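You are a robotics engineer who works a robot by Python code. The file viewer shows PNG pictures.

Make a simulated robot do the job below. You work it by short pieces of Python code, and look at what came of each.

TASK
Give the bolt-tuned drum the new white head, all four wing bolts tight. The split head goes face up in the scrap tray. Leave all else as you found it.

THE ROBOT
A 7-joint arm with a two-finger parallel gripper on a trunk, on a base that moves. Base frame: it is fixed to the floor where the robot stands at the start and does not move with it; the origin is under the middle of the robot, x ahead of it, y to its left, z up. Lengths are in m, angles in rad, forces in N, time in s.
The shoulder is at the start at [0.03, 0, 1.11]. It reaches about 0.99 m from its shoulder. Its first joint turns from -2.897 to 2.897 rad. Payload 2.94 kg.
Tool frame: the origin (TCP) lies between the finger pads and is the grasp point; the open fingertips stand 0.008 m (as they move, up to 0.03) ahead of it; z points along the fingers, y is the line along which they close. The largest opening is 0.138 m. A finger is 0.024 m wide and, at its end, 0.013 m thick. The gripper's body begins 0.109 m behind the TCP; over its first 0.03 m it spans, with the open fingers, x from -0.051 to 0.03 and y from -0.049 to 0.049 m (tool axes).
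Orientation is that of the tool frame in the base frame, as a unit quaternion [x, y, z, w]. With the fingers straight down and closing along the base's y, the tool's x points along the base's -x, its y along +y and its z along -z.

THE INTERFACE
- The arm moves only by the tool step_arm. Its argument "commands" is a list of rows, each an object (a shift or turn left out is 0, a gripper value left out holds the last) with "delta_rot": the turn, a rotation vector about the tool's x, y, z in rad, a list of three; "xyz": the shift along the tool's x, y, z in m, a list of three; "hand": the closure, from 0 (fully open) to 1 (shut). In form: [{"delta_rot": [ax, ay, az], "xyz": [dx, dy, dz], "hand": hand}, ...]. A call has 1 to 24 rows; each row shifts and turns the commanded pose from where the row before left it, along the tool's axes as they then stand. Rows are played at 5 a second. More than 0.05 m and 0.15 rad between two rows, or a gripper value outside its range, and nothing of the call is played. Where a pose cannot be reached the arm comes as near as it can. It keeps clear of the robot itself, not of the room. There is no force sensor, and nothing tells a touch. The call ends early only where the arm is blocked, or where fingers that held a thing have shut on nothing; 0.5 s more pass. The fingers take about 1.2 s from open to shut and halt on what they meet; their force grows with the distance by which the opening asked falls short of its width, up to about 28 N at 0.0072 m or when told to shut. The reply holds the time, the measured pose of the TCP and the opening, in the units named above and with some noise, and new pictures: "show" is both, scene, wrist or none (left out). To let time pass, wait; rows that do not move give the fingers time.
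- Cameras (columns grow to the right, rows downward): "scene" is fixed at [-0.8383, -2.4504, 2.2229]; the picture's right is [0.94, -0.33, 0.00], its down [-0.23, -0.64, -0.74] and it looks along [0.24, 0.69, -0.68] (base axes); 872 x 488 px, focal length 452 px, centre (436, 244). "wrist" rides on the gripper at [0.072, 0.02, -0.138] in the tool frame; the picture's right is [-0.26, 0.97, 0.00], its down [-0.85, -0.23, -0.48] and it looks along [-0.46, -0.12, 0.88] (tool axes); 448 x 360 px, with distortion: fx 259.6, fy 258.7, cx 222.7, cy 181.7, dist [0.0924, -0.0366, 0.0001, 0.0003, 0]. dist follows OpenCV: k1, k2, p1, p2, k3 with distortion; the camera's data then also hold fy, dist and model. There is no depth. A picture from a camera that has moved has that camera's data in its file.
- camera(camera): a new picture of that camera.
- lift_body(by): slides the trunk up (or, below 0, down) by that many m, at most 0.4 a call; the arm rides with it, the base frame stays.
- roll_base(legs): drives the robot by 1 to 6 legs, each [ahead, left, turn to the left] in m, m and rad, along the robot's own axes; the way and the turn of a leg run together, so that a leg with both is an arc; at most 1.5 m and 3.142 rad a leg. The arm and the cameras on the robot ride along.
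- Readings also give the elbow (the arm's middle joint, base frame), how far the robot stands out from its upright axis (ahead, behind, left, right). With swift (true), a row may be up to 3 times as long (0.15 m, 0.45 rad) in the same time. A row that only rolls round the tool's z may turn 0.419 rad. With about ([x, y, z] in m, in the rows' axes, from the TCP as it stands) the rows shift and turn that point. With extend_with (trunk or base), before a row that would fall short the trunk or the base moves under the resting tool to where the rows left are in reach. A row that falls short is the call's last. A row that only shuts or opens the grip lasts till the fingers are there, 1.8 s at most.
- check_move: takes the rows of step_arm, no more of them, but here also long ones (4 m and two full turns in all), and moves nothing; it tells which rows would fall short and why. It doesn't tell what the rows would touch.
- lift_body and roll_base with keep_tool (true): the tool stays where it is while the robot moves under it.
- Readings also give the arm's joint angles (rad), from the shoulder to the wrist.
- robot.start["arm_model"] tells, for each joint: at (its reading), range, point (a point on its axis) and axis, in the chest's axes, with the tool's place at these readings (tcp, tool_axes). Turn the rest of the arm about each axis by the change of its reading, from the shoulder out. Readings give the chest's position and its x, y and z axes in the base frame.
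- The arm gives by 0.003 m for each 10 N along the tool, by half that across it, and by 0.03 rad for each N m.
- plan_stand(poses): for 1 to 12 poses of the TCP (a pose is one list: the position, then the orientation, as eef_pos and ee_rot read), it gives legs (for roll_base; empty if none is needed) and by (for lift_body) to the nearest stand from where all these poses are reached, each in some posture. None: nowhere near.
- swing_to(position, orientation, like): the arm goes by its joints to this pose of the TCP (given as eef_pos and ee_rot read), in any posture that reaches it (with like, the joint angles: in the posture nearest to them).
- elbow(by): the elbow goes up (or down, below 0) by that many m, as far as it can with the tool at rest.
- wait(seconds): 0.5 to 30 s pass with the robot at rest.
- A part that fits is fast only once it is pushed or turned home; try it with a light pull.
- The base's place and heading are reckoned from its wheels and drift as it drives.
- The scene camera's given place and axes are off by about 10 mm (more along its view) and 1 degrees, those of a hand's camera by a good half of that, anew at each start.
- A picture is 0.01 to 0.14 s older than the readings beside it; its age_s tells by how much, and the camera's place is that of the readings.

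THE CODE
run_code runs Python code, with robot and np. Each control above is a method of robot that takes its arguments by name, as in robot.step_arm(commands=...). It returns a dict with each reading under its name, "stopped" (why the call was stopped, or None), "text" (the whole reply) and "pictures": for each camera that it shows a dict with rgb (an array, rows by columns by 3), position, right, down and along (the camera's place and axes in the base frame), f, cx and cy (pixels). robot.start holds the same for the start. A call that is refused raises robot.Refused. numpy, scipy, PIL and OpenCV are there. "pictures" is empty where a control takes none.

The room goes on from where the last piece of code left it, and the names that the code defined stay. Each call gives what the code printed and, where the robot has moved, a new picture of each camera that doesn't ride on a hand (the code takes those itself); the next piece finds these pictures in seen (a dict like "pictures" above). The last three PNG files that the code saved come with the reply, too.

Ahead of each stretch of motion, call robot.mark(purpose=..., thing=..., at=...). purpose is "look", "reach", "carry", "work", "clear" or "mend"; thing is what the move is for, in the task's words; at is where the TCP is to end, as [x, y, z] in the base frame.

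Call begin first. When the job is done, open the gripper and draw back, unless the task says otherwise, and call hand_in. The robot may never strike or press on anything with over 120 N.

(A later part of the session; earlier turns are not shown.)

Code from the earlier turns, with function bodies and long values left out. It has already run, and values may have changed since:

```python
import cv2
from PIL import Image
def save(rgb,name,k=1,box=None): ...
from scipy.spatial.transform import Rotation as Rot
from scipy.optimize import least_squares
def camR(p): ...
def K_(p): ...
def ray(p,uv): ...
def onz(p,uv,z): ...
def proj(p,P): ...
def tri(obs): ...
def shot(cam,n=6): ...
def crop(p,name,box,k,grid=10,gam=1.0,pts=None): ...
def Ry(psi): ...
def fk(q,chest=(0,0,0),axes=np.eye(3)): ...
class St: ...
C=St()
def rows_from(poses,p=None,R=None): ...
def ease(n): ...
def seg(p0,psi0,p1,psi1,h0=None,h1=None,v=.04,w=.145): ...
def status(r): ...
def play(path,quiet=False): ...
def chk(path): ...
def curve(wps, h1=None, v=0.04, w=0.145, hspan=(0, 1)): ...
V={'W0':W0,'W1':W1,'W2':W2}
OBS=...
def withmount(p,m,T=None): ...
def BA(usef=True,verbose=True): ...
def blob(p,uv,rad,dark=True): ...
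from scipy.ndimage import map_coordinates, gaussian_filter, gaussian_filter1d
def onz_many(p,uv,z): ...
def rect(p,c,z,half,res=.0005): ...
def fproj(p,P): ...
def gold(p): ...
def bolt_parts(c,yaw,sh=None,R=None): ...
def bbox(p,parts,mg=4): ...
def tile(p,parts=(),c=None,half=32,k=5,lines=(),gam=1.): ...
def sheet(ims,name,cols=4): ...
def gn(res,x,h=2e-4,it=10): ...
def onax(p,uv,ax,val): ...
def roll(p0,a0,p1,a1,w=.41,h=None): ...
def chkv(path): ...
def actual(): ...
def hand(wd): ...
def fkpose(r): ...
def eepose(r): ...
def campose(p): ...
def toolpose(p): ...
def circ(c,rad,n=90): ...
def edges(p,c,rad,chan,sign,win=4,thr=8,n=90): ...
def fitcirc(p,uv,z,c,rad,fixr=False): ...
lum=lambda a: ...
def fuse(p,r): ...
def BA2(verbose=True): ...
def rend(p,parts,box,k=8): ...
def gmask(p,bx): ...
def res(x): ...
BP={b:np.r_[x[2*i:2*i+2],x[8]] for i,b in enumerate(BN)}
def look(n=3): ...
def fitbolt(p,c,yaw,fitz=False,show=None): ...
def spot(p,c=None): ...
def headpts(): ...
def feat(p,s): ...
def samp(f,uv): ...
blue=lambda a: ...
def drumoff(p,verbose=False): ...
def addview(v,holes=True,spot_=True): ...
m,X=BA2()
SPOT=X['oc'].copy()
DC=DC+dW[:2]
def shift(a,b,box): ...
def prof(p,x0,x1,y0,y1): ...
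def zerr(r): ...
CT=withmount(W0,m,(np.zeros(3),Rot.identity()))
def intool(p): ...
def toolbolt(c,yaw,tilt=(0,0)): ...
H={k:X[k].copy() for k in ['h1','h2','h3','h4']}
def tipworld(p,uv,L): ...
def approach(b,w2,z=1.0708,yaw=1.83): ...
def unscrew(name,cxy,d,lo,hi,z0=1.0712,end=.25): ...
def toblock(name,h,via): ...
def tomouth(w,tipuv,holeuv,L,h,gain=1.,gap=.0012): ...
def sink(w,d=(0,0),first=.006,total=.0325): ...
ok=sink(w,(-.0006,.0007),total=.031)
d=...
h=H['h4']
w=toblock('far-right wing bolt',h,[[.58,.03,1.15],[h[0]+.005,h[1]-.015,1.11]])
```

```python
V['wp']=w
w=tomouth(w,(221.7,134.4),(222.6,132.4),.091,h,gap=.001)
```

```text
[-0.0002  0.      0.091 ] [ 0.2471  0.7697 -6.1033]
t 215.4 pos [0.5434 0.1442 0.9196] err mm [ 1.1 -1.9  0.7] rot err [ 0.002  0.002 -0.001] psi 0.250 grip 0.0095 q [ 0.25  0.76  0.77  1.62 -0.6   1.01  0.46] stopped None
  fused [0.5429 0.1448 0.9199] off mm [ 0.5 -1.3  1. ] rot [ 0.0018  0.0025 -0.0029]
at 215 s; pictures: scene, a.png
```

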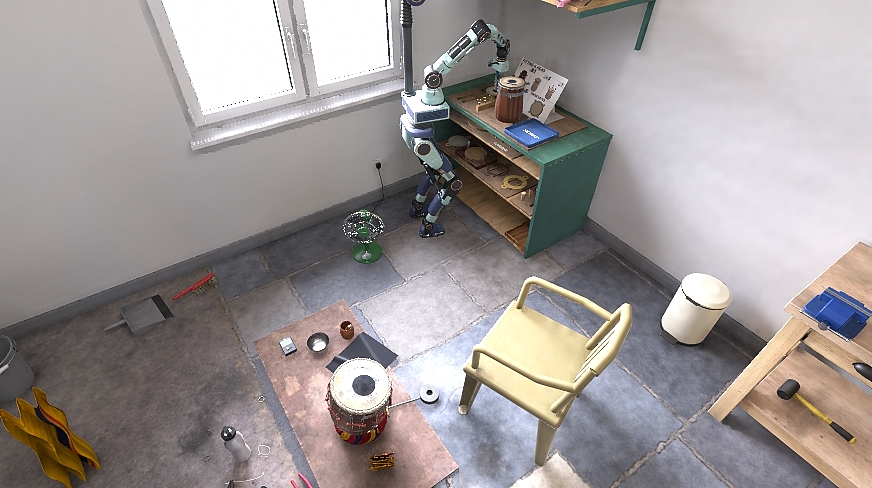

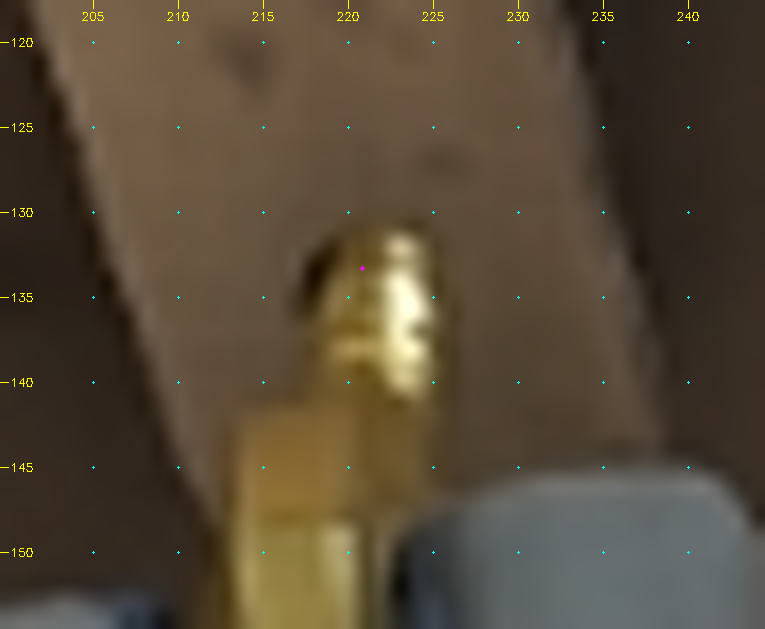

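```python
ok=sink(w,(.0005,-.0005),total=.0315)
if ok:
    robot.mark(purpose='clear',thing='far-right wing bolt',at=list(C.p+[0,0,.06]))
    r=play([(C.p,C.psi,hand(.028))])
    w=look(8); V['wq']=w
    crop(w,'b.png',(270,100,448,290),6,grid=10,gam=.7)
    crop(V['W5'],'c.png',(230,60,448,160),6,grid=10,gam=.7)
```

```text
t 216.3 pos [0.5433 0.1441 0.9149] err mm [ 0.5 -1.5  2. ] rot err [ 0.002  0.    -0.001] psi 0.250 grip 0.0095 q [ 0.25  0.77  0.76  1.62 -0.6   1.    0.46] stopped None
  fused [0.5429 0.1447 0.9142] off mm [ 0.1 -0.9  1.3] rot [ 0.0018  0.0004 -0.0033]
0.525684937384252 (array([0.02, 0.14], dtype=float32), 0.995)
t 217.7 pos [0.5423 0.1455 0.8888] err mm [-0.5 -0.1  1.4] rot err [ 0.002  0.002 -0.001] psi 0.250 grip 0.0095 q [ 0.23  0.8   0.73  1.64 -0.63  0.95  0.48] stopped None
  fused [0.5427 0.1453 0.8883] off mm [-0.2 -0.3  0.9] rot [ 0.0018  0.0028 -0.0026]
-0.3464193928804926 (array([-0.24, -0.24], dtype=float32), 0.976)
t 218.4 pos [0.5423 0.1454 0.8887] err mm [-0.5 -0.2  1.3] rot err [ 0.002  0.002 -0.001] psi 0.250 grip 0.0282 q [ 0.23  0.8   0.73  1.64 -0.63  0.95  0.48] stopped None
  fused [0.5427 0.1452 0.8883] off mm [-0.2 -0.4  0.9] rot [ 0.0017  0.0029 -0.0026]
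at 219 s; pictures: scene, a.png, b.png, c.png
```

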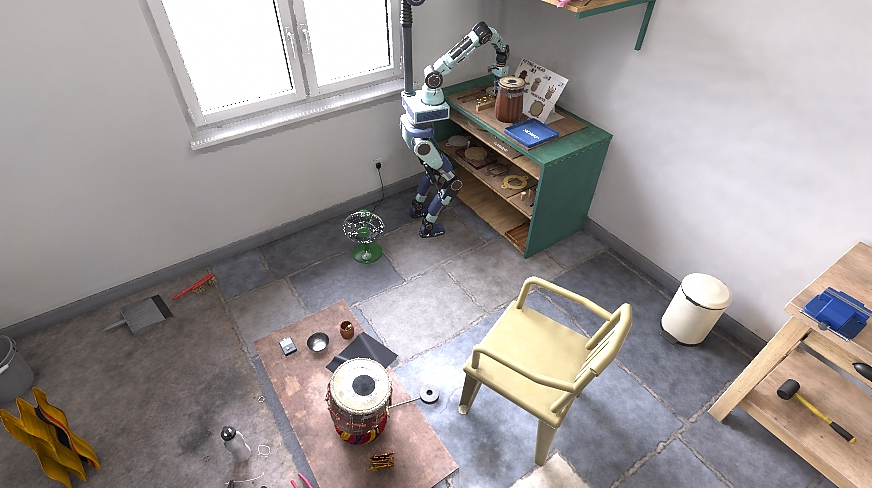

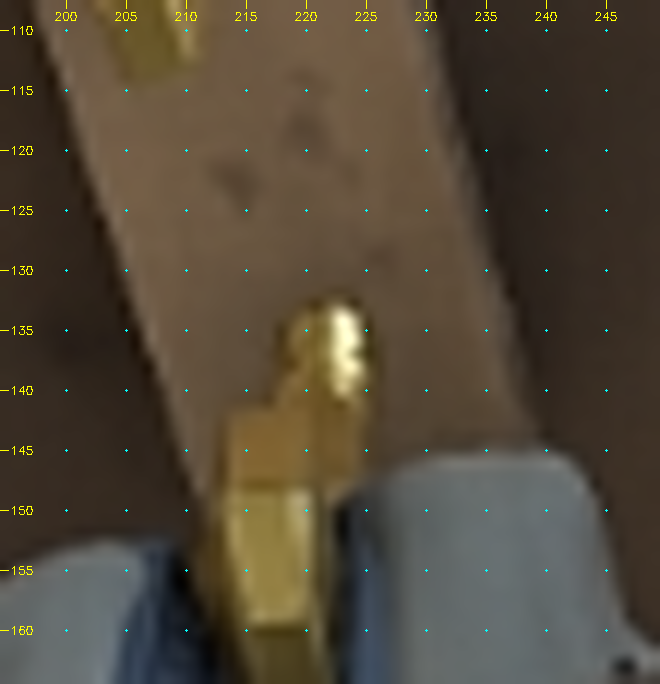

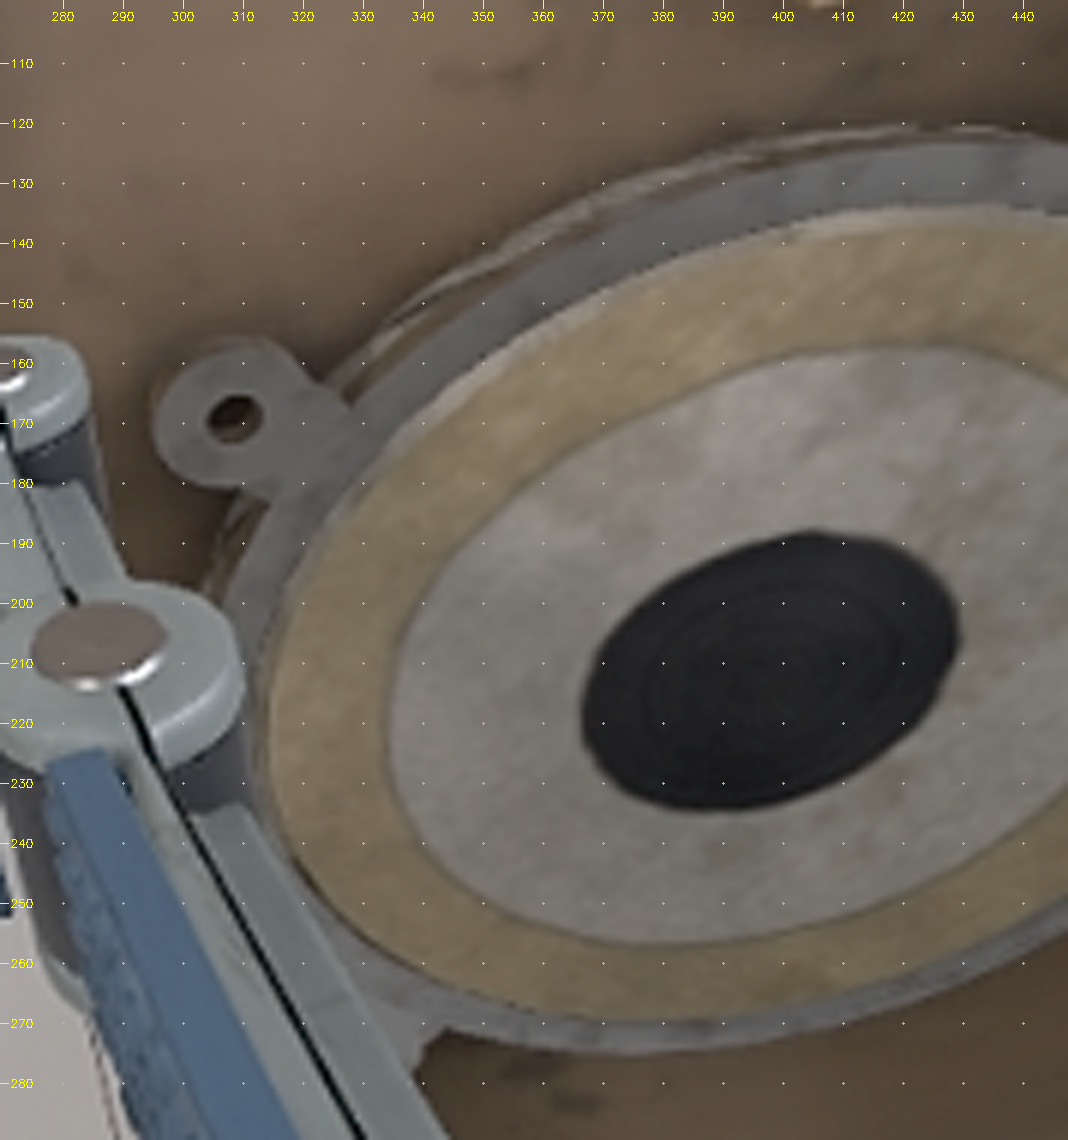

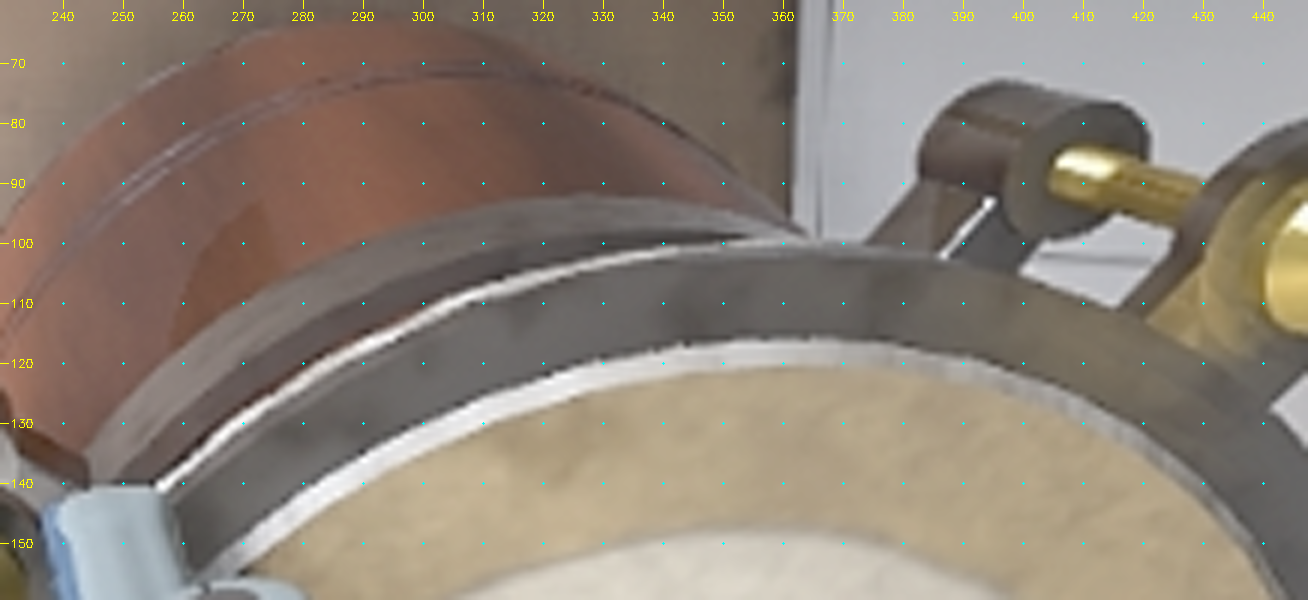

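```python
E={'e1':{'wq':(308.6,169.3),'wj':(321.9,277.9),'wp':(298.8,151.7),'wm':(303,194),'wb':OBS['e1']['wb'],'wc':OBS['e1']['wc'],'W3':OBS['e1']['W3'],'W2':OBS['e1']['W2'],'W1':OBS['e1']['W1']},
   'e4':{'wp':(319,250.8),'wm':(320.8,278.6),'wb':OBS['e4']['wb'],'W3':OBS['e4']['W3'],'W2':OBS['e4']['W2']},
   'e3':{'wm':(438,258),'wi':(433.7,309.5),'W1':OBS['e3']['W1'],'W2':OBS['e3']['W2']},
   'e2':{'wi':(440,235),'W3':OBS['e2']['W3'],'W2':OBS['e2']['W2']}}
EP={}
for k,o in E.items():
    EP[k],e=tri([(withmount(V[v],m),uv) for v,uv in o.items()]); print(k,EP[k],e)
NC=np.mean(list(EP.values()),0); print(NC,[(np.linalg.norm((EP[k]-NC)[:2]).round(4),np.arctan2(*(EP[k]-NC)[1::-1]).round(3)) for k in EP])
for v in ['wq','wj','wp','wm','wb','W3','W2','W1']:
    p=withmount(V[v],m); o=[]
    for z in (.807,.812):
        c=np.r_[NC[:2],z]; uv=edges(p,c,.0267,lum,1,thr=6,n=120,win=7); x,e=fitcirc(p,uv,z,c,.0267); o.append(x)
    print(v,*o)
ims=[]
for v,c in (('wq',EP['e1']),('wp',EP['e1']),('wh',np.r_[BP['bNL'][:2],1.031]),('wo',np.r_[BP['bFL'][:2],1.031])):
    im=rect(withmount(V[v],m),c,c[2],.03,.0001); im=(255*(im/255.)**.7).astype(np.uint8); im[::50,::5]=(0,255,255); im[::5,::50]=(0,255,255); ims.append(im)
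sheet(ims,'a.png',2)
```

```text
e1 [0.5716 0.2204 0.8078] [0.0008, 0.0001, 0.0005, 0.0005, 0.0004, 0.0001, 0.0004, 0.0002, 0.0005]
e4 [0.7042 0.2604 0.8076] [0.0001, 0.0002, 0.0001, 0.0, 0.0001]
e3 [0.6635 0.3913 0.8091] [0.0005, 0.0003, 0.0004, 0.0001]
e2 [0.5317 0.352  0.8088] [0.0004, 0.0002, 0.0002]
[0.6178 0.306  0.8084] [(np.float64(0.0972), np.float64(-2.065)), (np.float64(0.0978), np.float64(-0.485)), (np.float64(0.0967), np.float64(1.079)), (np.float64(0.0976), np.float64(2.651))]
wq [0.6205 0.3091 0.027 ] [0.6169 0.3052 0.0264]
wj [0.6218 0.3085 0.0271] [0.6149 0.3039 0.0264]
wp [0.6203 0.3082 0.0271] [0.6172 0.3049 0.0265]
wm [0.6214 0.309  0.0271] [0.6173 0.3054 0.0265]
wb [0.6197 0.309  0.027 ] [0.6166 0.3051 0.0266]
W3 [0.6196 0.3083 0.027 ] [0.617  0.3055 0.0267]
W2 [0.6196 0.3081 0.0269] [0.617  0.3051 0.0267]
W1 [0.6195 0.3088 0.0269] [0.6167 0.3048 0.0267]
at 219 s; pictures: a.png
```

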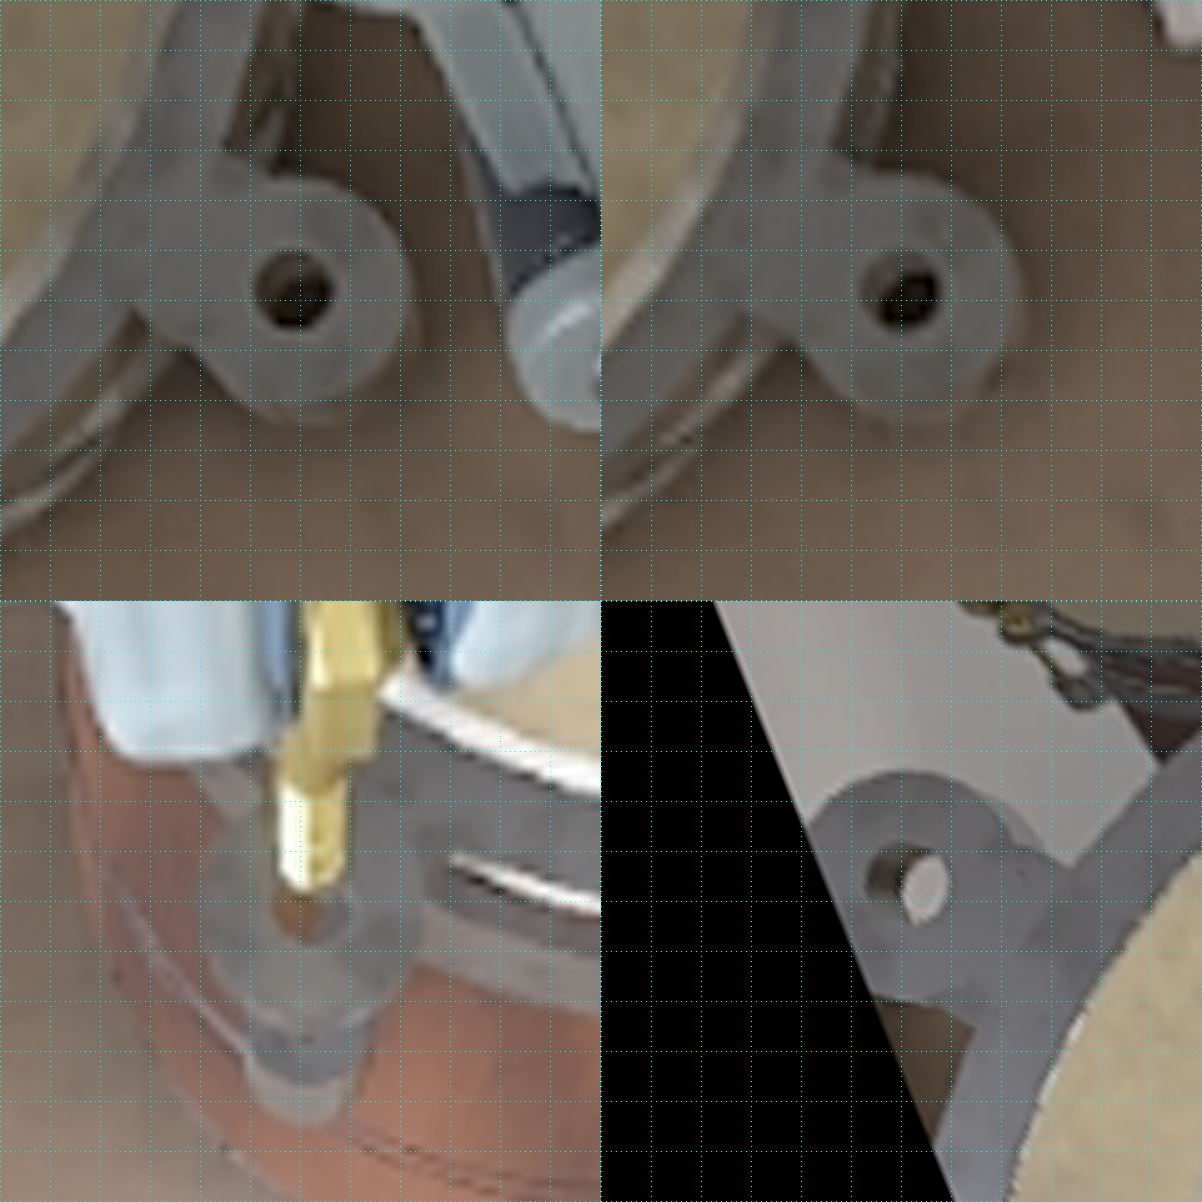

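```python
NCs=np.array([.6174,.3055,.8112])
def merid(p,c,ang):
    rr=np.linspace(.065,.10,351); zz=np.linspace(.008,-.032,401); R,Z=np.meshgrid(rr,zz)
    acc=0
    for da in np.linspace(-.08,.08,9):
        P=np.c_[R.ravel()*np.cos(ang+da),R.ravel()*np.sin(ang+da),Z.ravel()]+c
        uv=fproj(p,P).reshape(401,351,2).astype(np.float32); acc=acc+cv2.remap(p['rgb'],uv[...,0],uv[...,1],cv2.INTER_CUBIC)/9.
    im=(255*np.clip(acc/acc.max(),0,1)**.9).astype(np.uint8); im[30::50,::5]=(0,255,255); im[::5,::50]=(0,255,255); im[80,::2]=(255,0,0); im[::2,150]=(255,0,0); return im
ims=[]
for v in ['wj','wm','wq','wp','wb','wc']:
    p=withmount(V[v],m); c=NCs.copy()
    if v!='wc':
        uv=edges(p,c,.0267,lum,1,thr=6,n=120,win=7); x,e=fitcirc(p,uv,c[2],c,.0267); c[:2]=x[:2]
    d=p['position']-c; ims.append(merid(p,c,np.arctan2(d[1],d[0])+(-.25 if v in('wq','wp','wc') else 0)))
for v in ['W1','W5']:
    p=withmount(V[v],m); d=p['position']-SPOT; ims.append(merid(p,SPOT,np.arctan2(d[1],d[0])))
sheet(ims,'a.png',4)
for k,o in {'tFL':{'W0':(307,239),'wo':(188,126)},'tFR':{'W0':(229.5,270),'wo':(51,165),'W4':(350,261)},'tNR':{'W0':(179,205),'W1':(45.5,90),'W3':(35.5,195),'W4':(240,280)},'tNL':{'W0':(264.5,160),'W1':(169,88),'W3':(112,129.5),'W4':(212,200)},'S':{'W0':(263,208),'W1':(147.5,147),'wo':(113,49)}}.items(): print(k,*tri([(withmount(V[v],m),uv) for v,uv in o.items()]))
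```

```text
tFL [ 0.6653 -0.1479  0.8158] [0.0021, 0.0021]
tFR [ 0.7257 -0.3691  0.8173] [0.0016, 0.0012, 0.001]
tNR [ 0.4814 -0.4289  0.8206] [0.0008, 0.0003, 0.0008, 0.0015]
tNL [ 0.4239 -0.2103  0.8085] [0.0012, 0.0013, 0.0019, 0.0015]
S [ 0.562  -0.2411  0.7935] [0.0028, 0.0011, 0.0017]
at 219 s; pictures: a.png
```

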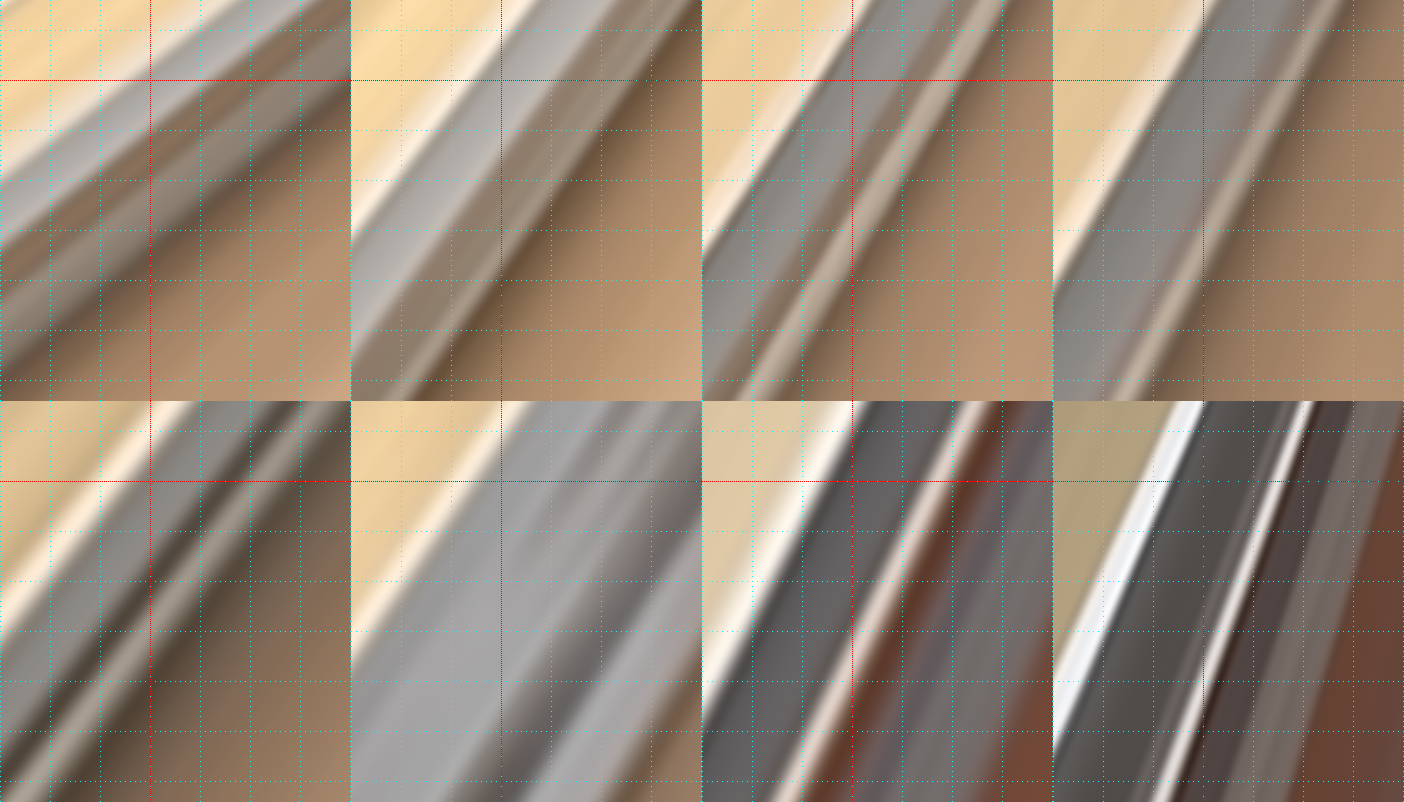

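```python
# mat height from its stains
for c in ([.42,.215],[.385,.04]):
  for va,vb in (('wj','wd'),('wj','W2'),('wi','wc'),('wk','W3')):
    sc=[]
    zs=np.arange(.786,.803,.001)
    for z in zs:
        A=[rect(withmount(V[v],m),c,z,.025,.001).mean(2) for v in (va,vb)]; A=[gaussian_filter(a,1)-gaussian_filter(a,6) for a in A]
        sc.append(np.corrcoef(A[0].ravel(),A[1].ravel())[0,1])
    print(c,va,vb,zs[np.argmax(sc)].round(3),np.max(sc).round(2))
aNL=1.0404+np.pi/2; er=np.array([np.cos(aNL),np.sin(aNL)]); psiE=aNL-np.pi
g=DC+.0955*er
robot.mark(purpose='reach',thing='split head',at=[g[0],g[1],1.046])
pa=curve([(C.p+[0,0,.07],.25),([.525,.135,1.075],0.),([.475,.06,1.11],-.3),([g[0],g[1],1.09],psiE),([g[0],g[1],1.068],psiE)],h1=hand(.040),hspan=(.3,.8))
chk(pa); r=play(pa)
w=look(6); V['wr']=w; print(drumoff(w))
def headlines(c,ang,R=None):
    R=Rot.identity() if R is None else R
    L=[circ([0,0,0],.0267),circ([0,0,0],.0554),circ([0,0,-.003],.083)]
    for k in range(4):
        e=[.0971*np.cos(ang+k*np.pi/2),.0971*np.sin(ang+k*np.pi/2),-.003]; L+=[circ(e,.004,24),circ(e,.011,30)]
    return [R.apply(np.vstack([l,l[:1]]))+c for l in L]
def over(p,lines,name,box=(0,0,448,360),k=2.8,gam=.8):
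    x0,y0,x1,y1=box; a=(255*(p['rgb'][y0:y1,x0:x1]/255.)**gam).astype(np.uint8); a=cv2.resize(a,None,fx=k,fy=k,interpolation=cv2.INTER_CUBIC)
    for q in lines:
        for u,v in (fproj(p,q)-[x0,y0]+.5)*k-.5: cv2.circle(a,(int(round(u)),int(round(v))),1,(0,255,0),-1)
    Image.fromarray(a).save(name)
over(w,headlines(np.r_[DC,SPOT[2]],1.0404),'a.png')
crop(w,'b.png',(180,120,265,190),12,grid=5,gam=.7,pts=fproj(w,np.r_[BP['bNL'][:2],1.031]))
```

```text
[0.42, 0.215] wj wd 0.794 0.91
[0.42, 0.215] wj W2 0.795 0.97
[0.42, 0.215] wi wc 0.793 0.87
[0.42, 0.215] wk W3 0.797 0.3
[0.385, 0.04] wj wd 0.792 0.29
[0.385, 0.04] wj W2 0.792 0.91
[0.385, 0.04] wi wc 0.786 0.11
[0.385, 0.04] wk W3 0.793 0.95
every row is in reach
t 221.6 pos [0.451  0.0059 1.0702] err mm [-0.4  0.5  2.2] rot err [-0.004  0.001 -0.002] psi -0.530 grip 0.0393 q [ 0.65  0.21  0.76  1.85 -0.16  1.14  0.69] stopped None
  fused [0.4508 0.0054 1.07  ] off mm [-0.6 -0.1  2. ] rot [-0.0033  0.0009 -0.0024]
[array([ -1.5,  -0.2, 154. ]), array([-1.1,  0.3, 54. ])]
at 222 s; pictures: scene, a.png, b.png
```

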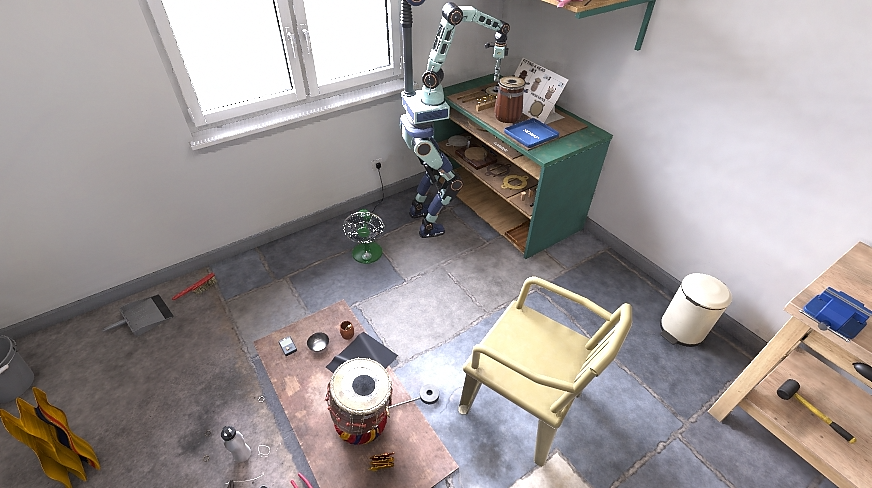

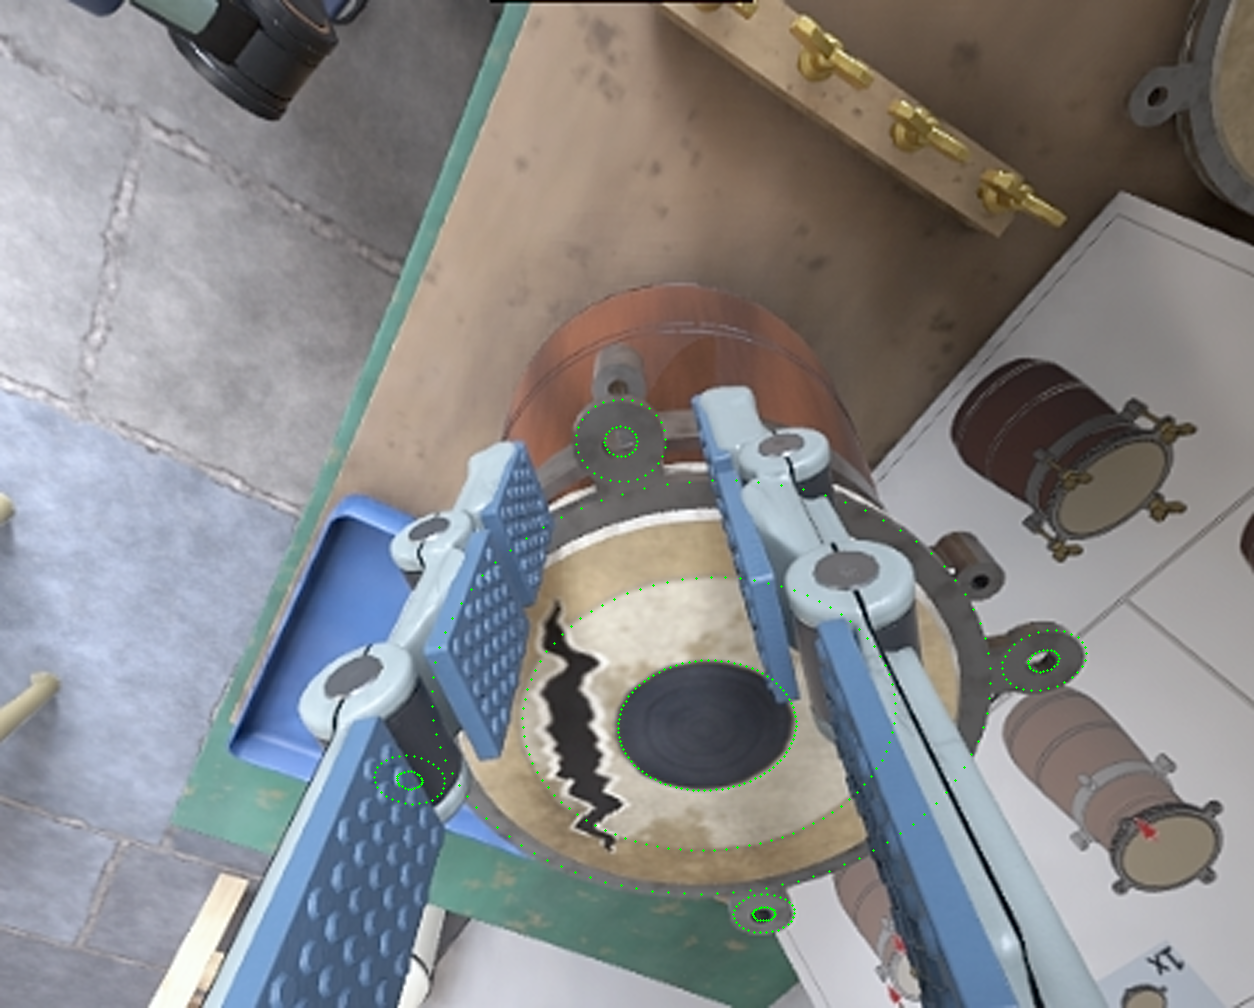

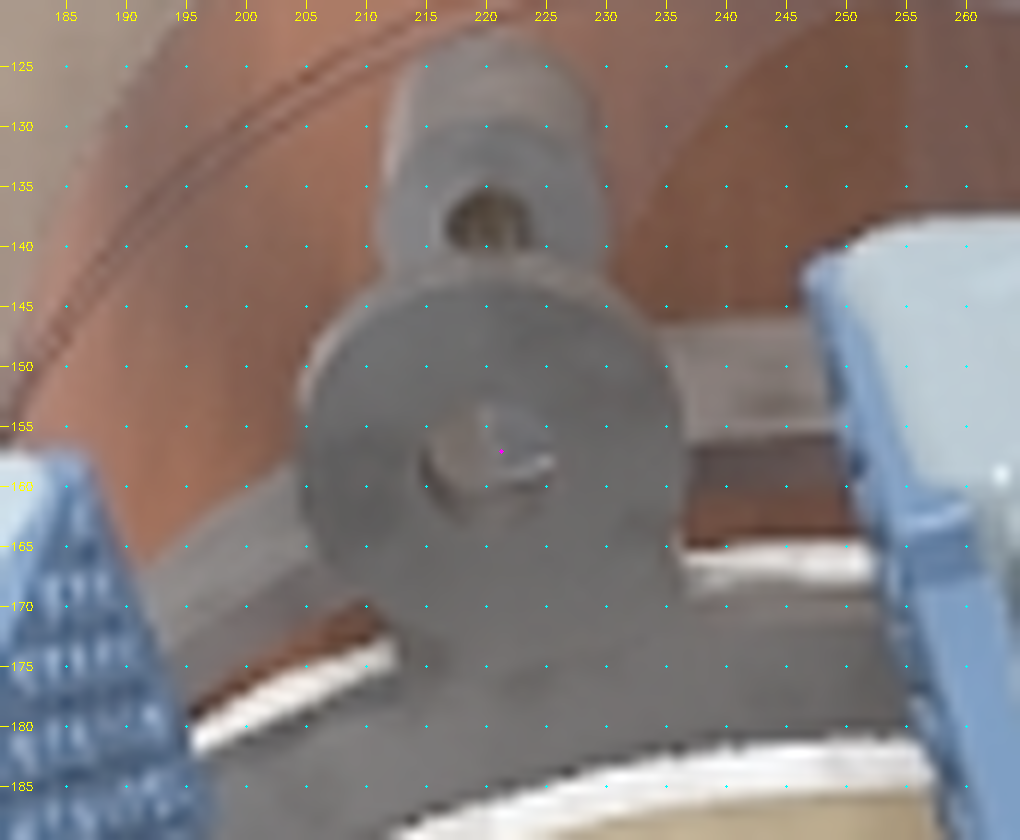

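```python
C.p=C.p+[0,0,.0015]
eh=onz(w,(220.3,157.9),1.0312); lg=onz(w,(220.2,138.3),.9915); print(eh,lg)
goal=eh[:2]-er*(.0971-.0950); d=goal-w['T'][0][:2]; print(d*1000)
pA=np.r_[C.p[:2]+d,1.064]
r=play([(pA,C.psi,None)]+seg(pA,C.psi,np.r_[pA[:2],1.0465],C.psi,v=.008))
w=look(6); V['ws']=w; print(drumoff(w))
over(w,headlines(np.r_[DC,SPOT[2]],1.0404),'a.png')
crop(w,'b.png',(180,130,265,200),12,grid=5,gam=.7,pts=fproj(w,np.r_[BP['bNL'][:2],1.031]))
```

```text
[0.4498 0.0055 1.0312] [0.4495 0.0049 0.9915]
[ 0.7904 -0.946 ]
t 223.0 pos [0.4538 0.0038 1.0456] err mm [ 1.6 -0.7 -0.9] rot err [-0.004  0.001 -0.002] psi -0.530 grip 0.0393 q [ 0.64  0.24  0.74  1.89 -0.19  1.08  0.71] stopped None
  fused [0.453  0.0038 1.0462] off mm [ 0.8 -0.7 -0.3] rot [-0.0035  0.0007 -0.0011]
[array([ -1.2,   0.2, 168. ]), array([-0.7,  0.2, 65. ])]
at 223 s; pictures: scene, a.png, b.png
```

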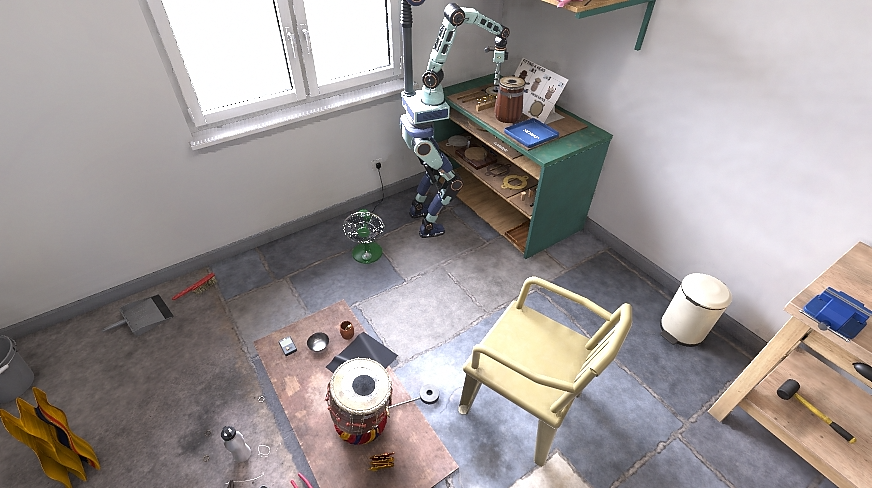

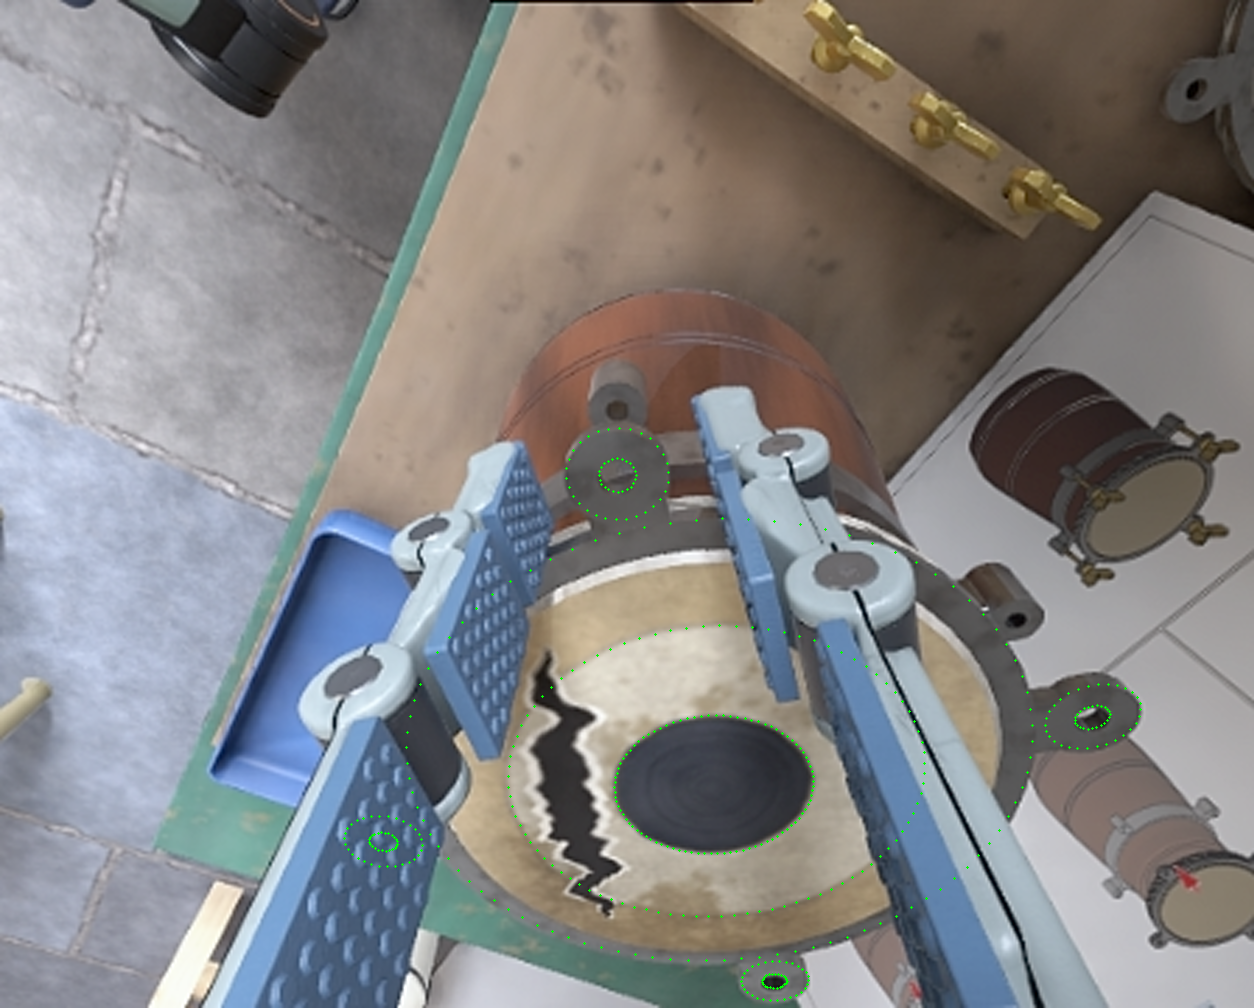

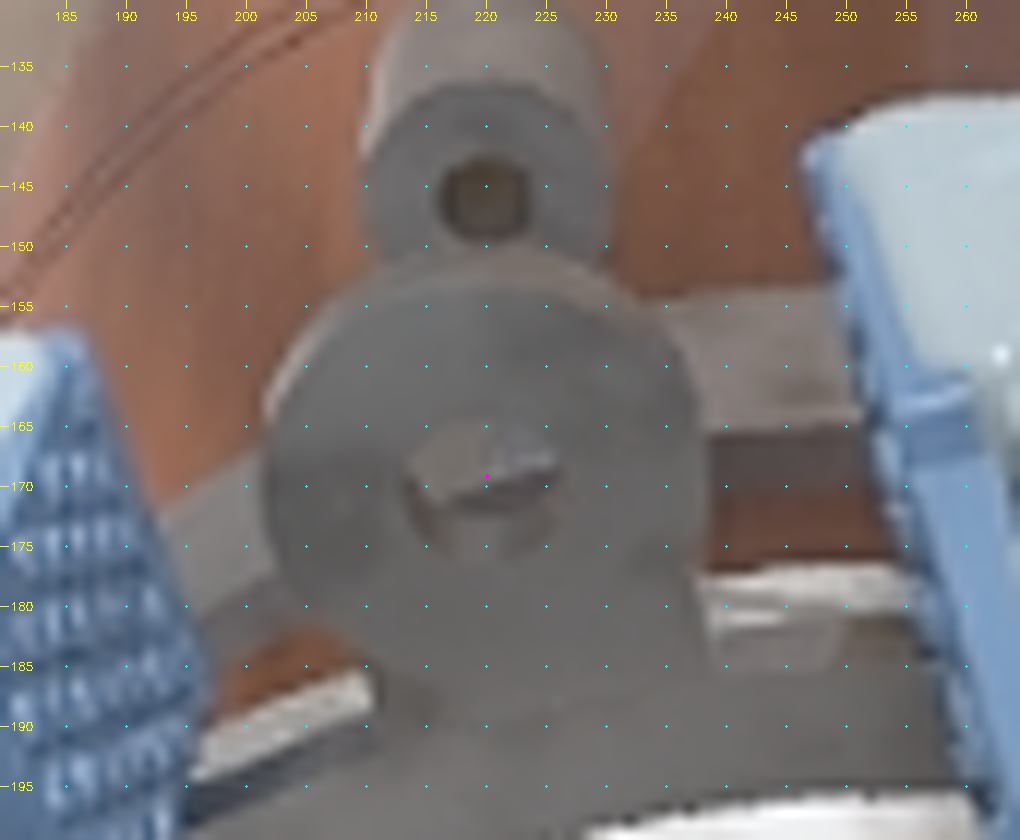

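```python
print(onax(CT,(219.8,170.3),2,.015))
robot.mark(purpose='carry',thing='split head',at=[.49,-.24,.826])
r=play([(C.p,C.psi,1.)])
wt=look(6); V['wt']=wt
r=play(seg(C.p,C.psi,C.p+[0,0,.008],C.psi,v=.003))
w=look(6); V['wu']=w
for n,bx in (('ear',(208,158,232,185)),('spot',(222,258,265,308)),('far ear',(262,338,292,360)),('side ear',(375,240,410,270)),('lug',(210,130,230,149))): print(n,shift(V['ws'],wt,bx),shift(wt,w,bx))
crop(wt,'a.png',(0,0,448,360),2.5,grid=20); crop(w,'b.png',(0,0,448,360),2.5,grid=20)
```

```text
[0.0033 0.0003 0.015 ]
t 223.8 pos [0.4537 0.004  1.0458] err mm [ 1.5 -0.5 -0.7] rot err [-0.004  0.001 -0.002] psi -0.530 grip 0.0201 q [ 0.64  0.24  0.74  1.89 -0.19  1.08  0.71] stopped None
  fused [0.4527 0.0039 1.0464] off mm [ 0.5 -0.6 -0.1] rot [-0.0037  0.0014 -0.0011]
t 225.1 pos [0.452  0.0045 1.0537] err mm [-0.2 -0.  -0.8] rot err [ 0.001  0.004 -0.002] psi -0.530 grip 0.0201 q [ 0.64  0.23  0.74  1.88 -0.17  1.1   0.7 ] stopped None
  fused [0.4519 0.004  1.0535] off mm [-0.3 -0.5 -1. ] rot [ 0.0004  0.0044 -0.0028]
ear (array([-0.89,  0.91], dtype=float32), 0.867) (array([-0.21, -0.17], dtype=float32), 0.789)
spot (array([0.42, 0.85], dtype=float32), 0.992) (array([ 0.51, -4.02], dtype=float32), 0.988)
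far ear (array([0.06, 0.44], dtype=float32), 0.957) (array([-3.64,  5.46], dtype=float32), 0.748)
side ear (array([-0.4 ,  0.83], dtype=float32), 0.972) (array([-3.32, -3.56], dtype=float32), 0.973)
lug (array([ 0.32, -0.03], dtype=float32), 0.937) (array([ 0.64, -2.1 ], dtype=float32), 0.943)
at 225 s; pictures: scene, a.png, b.png
```

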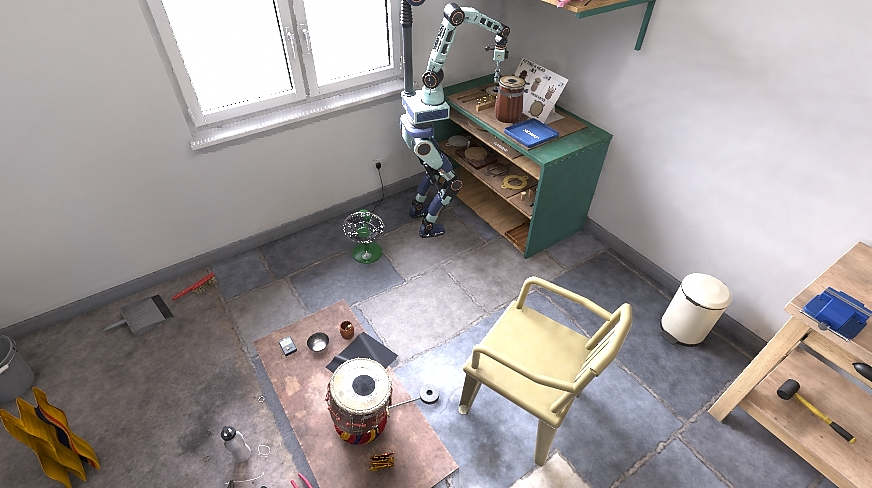

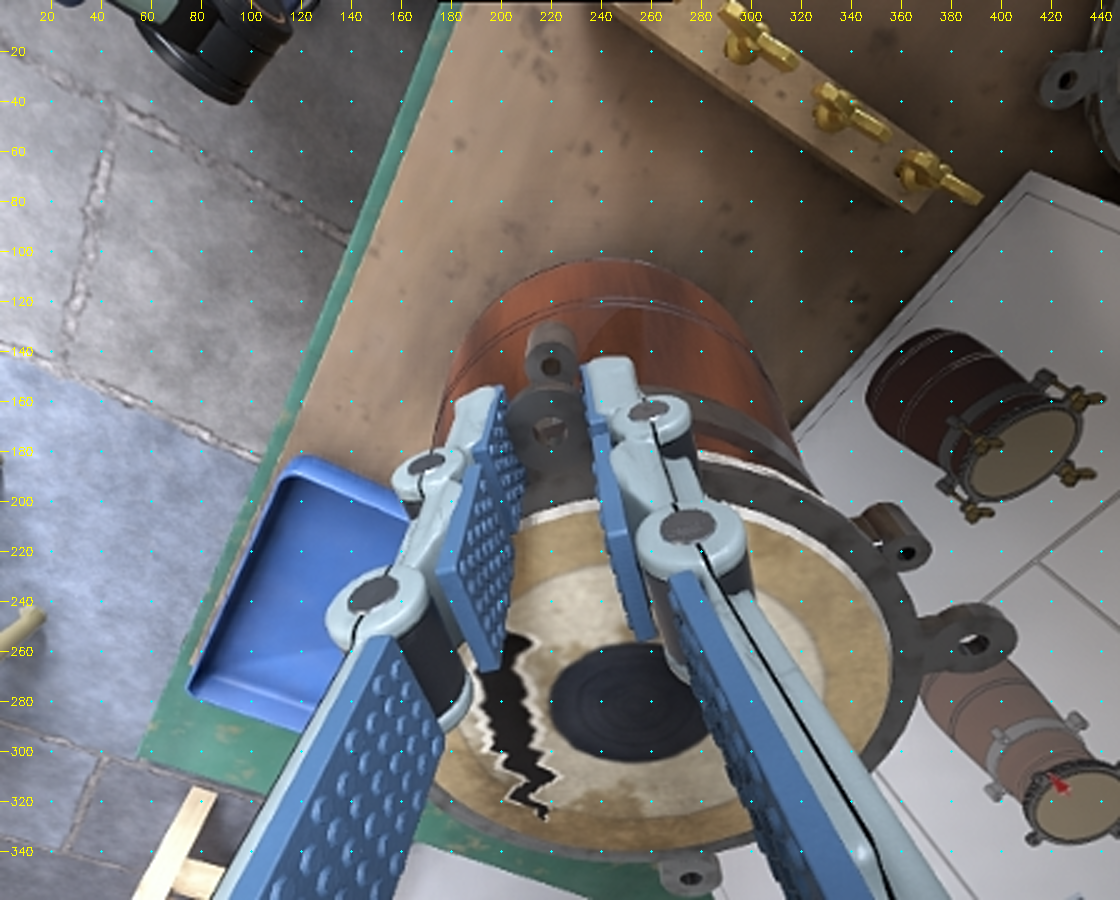

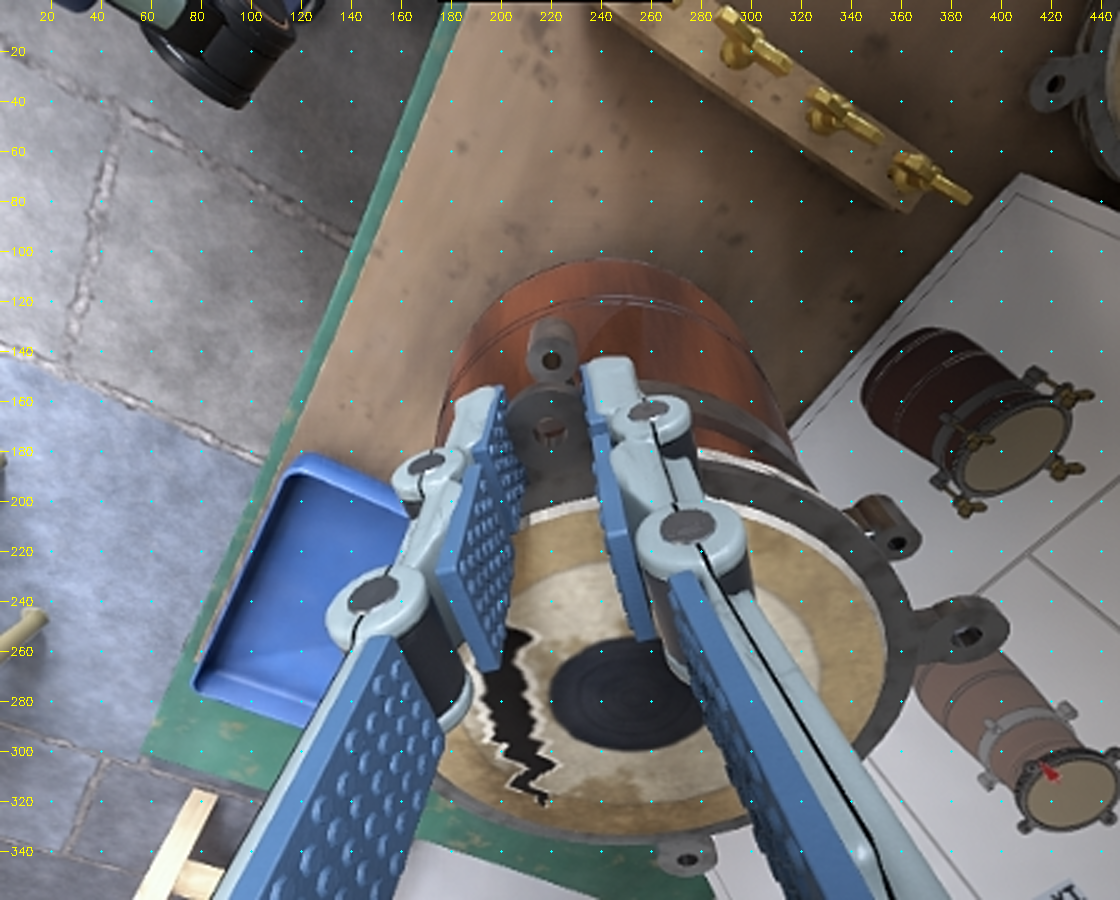

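```python
# head pose in the tool frame: x = (ear-hole position(3), rotvec(3)); head frame: origin at gripped ear's top centre, axes as the tool's
def headpts_(x,P): return Rot.from_rotvec(x[3:]).apply(P)+x[:3]
HC=np.array([-.0971,0,-.003])
CIRC=[(HC,.0267,lum,1,8,90),(HC,.0554,blue,-1,3,140),(np.array([-.1942,0,0]),.004,lum,0,4,16),(np.array([-.0971,.0971,0]),.011,lum,0,3,30),(np.array([0,0,0.]),.011,lum,0,1.5,30),(np.array([0,0,0.]),.004,lum,0,1.5,20)]
def edgesP(p,P,c,chan,sign,win,thr):
    g=chan(p['rgb'].astype(float)); uv=fproj(p,P); t=np.roll(uv,-1,0)-np.roll(uv,1,0); nn=np.c_[t[:,1],-t[:,0]]; nn/=np.linalg.norm(nn,axis=1)[:,None]+1e-12
    nn*=np.sign((nn*(uv-fproj(p,c))).sum(1))[:,None]; s=np.arange(-win,win+.01,.1); out=[]
    for j,(a,b) in enumerate(zip(uv,nn)):
        q=a+s[:,None]*b
        if q.min()<2 or q[:,0].max()>446 or q[:,1].max()>358: continue
        col=p['rgb'][q[:,1].astype(int),q[:,0].astype(int)].astype(float)
        if (col[:,2]-col[:,0]).max()>24: continue
        pr=map_coordinates(g,[q[:,1],q[:,0]],order=1); d=gaussian_filter1d(pr,7,order=1,mode='nearest')*10; d=d*sign if sign else np.abs(d); i=d.argmax()
        if d[i]>thr and 3<i<len(s)-4: out.append((j,*q[i],*b))
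    return np.array(out)
def headpose(w,pts):
    # pts: pixel centres of gripped ear hole, side ear hole, far ear hole
    p=intool(w); M=np.array([[0,0,0],[-.0971,.0971,0],[-.1942,0,0]])
    x=least_squares(lambda x:np.r_[(fproj(p,headpts_(x,M))-pts).ravel(),(x[2]-.0148)*500],[.003,0,.015,0,0,0]).x
    for win in (3,2):
        D=[]
        for c,rad,ch,sg,th,n in CIRC[:2]:
            P=circ(c,rad,n); e=edgesP(p,headpts_(x,P),headpts_(x,c),ch,sg,win,th)
            if len(e): D.append((P[e[:,0].astype(int)],e[:,1:3],e[:,3:5]))
        f=lambda x:np.concatenate([((fproj(p,headpts_(x,P))-uv)*n).sum(1)*.4 for P,uv,n in D]+[(fproj(p,headpts_(x,M))-pts).ravel()])
        x=least_squares(f,x,loss='soft_l1',f_scale=.3).x
    print('head in tool: ear mm',(x[:3]*1000).round(1),'rot',x[3:].round(4),'res',(fproj(p,headpts_(x,M))-pts).round(1).tolist()); return x
x0=headpose(wt,[(219.6,171.3),(389.3,256.3),(276.3,350.6)])
x1=headpose(w,[(219.6,171.3),(386,252.8),(274.3,343)])
r=play(seg(C.p,C.psi,C.p+[0,0,.012],C.psi,v=.004))
w=look(6); V['wv']=w; crop(w,'b.png',(0,0,448,360),2.8,grid=20)
```

```text
head in tool: ear mm [ 2.3 -0.2 15.5] rot [-0.0055  0.0039 -0.0046] res [[-0.1, 0.2], [-0.8, 0.2], [-0.2, -0.9]]
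head in tool: ear mm [ 2.3 -0.1 15.5] rot [-0.005   0.038  -0.0026] res [[0.0, 0.2], [-0.3, 0.4], [0.2, -0.8]]
t 226.6 pos [0.4518 0.0035 1.0672] err mm [-0.4 -1.   0.7] rot err [ 0.     0.    -0.002] psi -0.530 grip 0.0201 q [ 0.64  0.21  0.74  1.86 -0.16  1.13  0.69] stopped None
  fused [0.4518 0.0038 1.0665] off mm [-0.4 -0.7  0. ] rot [-0.0002  0.0003 -0.001 ]
at 227 s; pictures: scene, b.png
```

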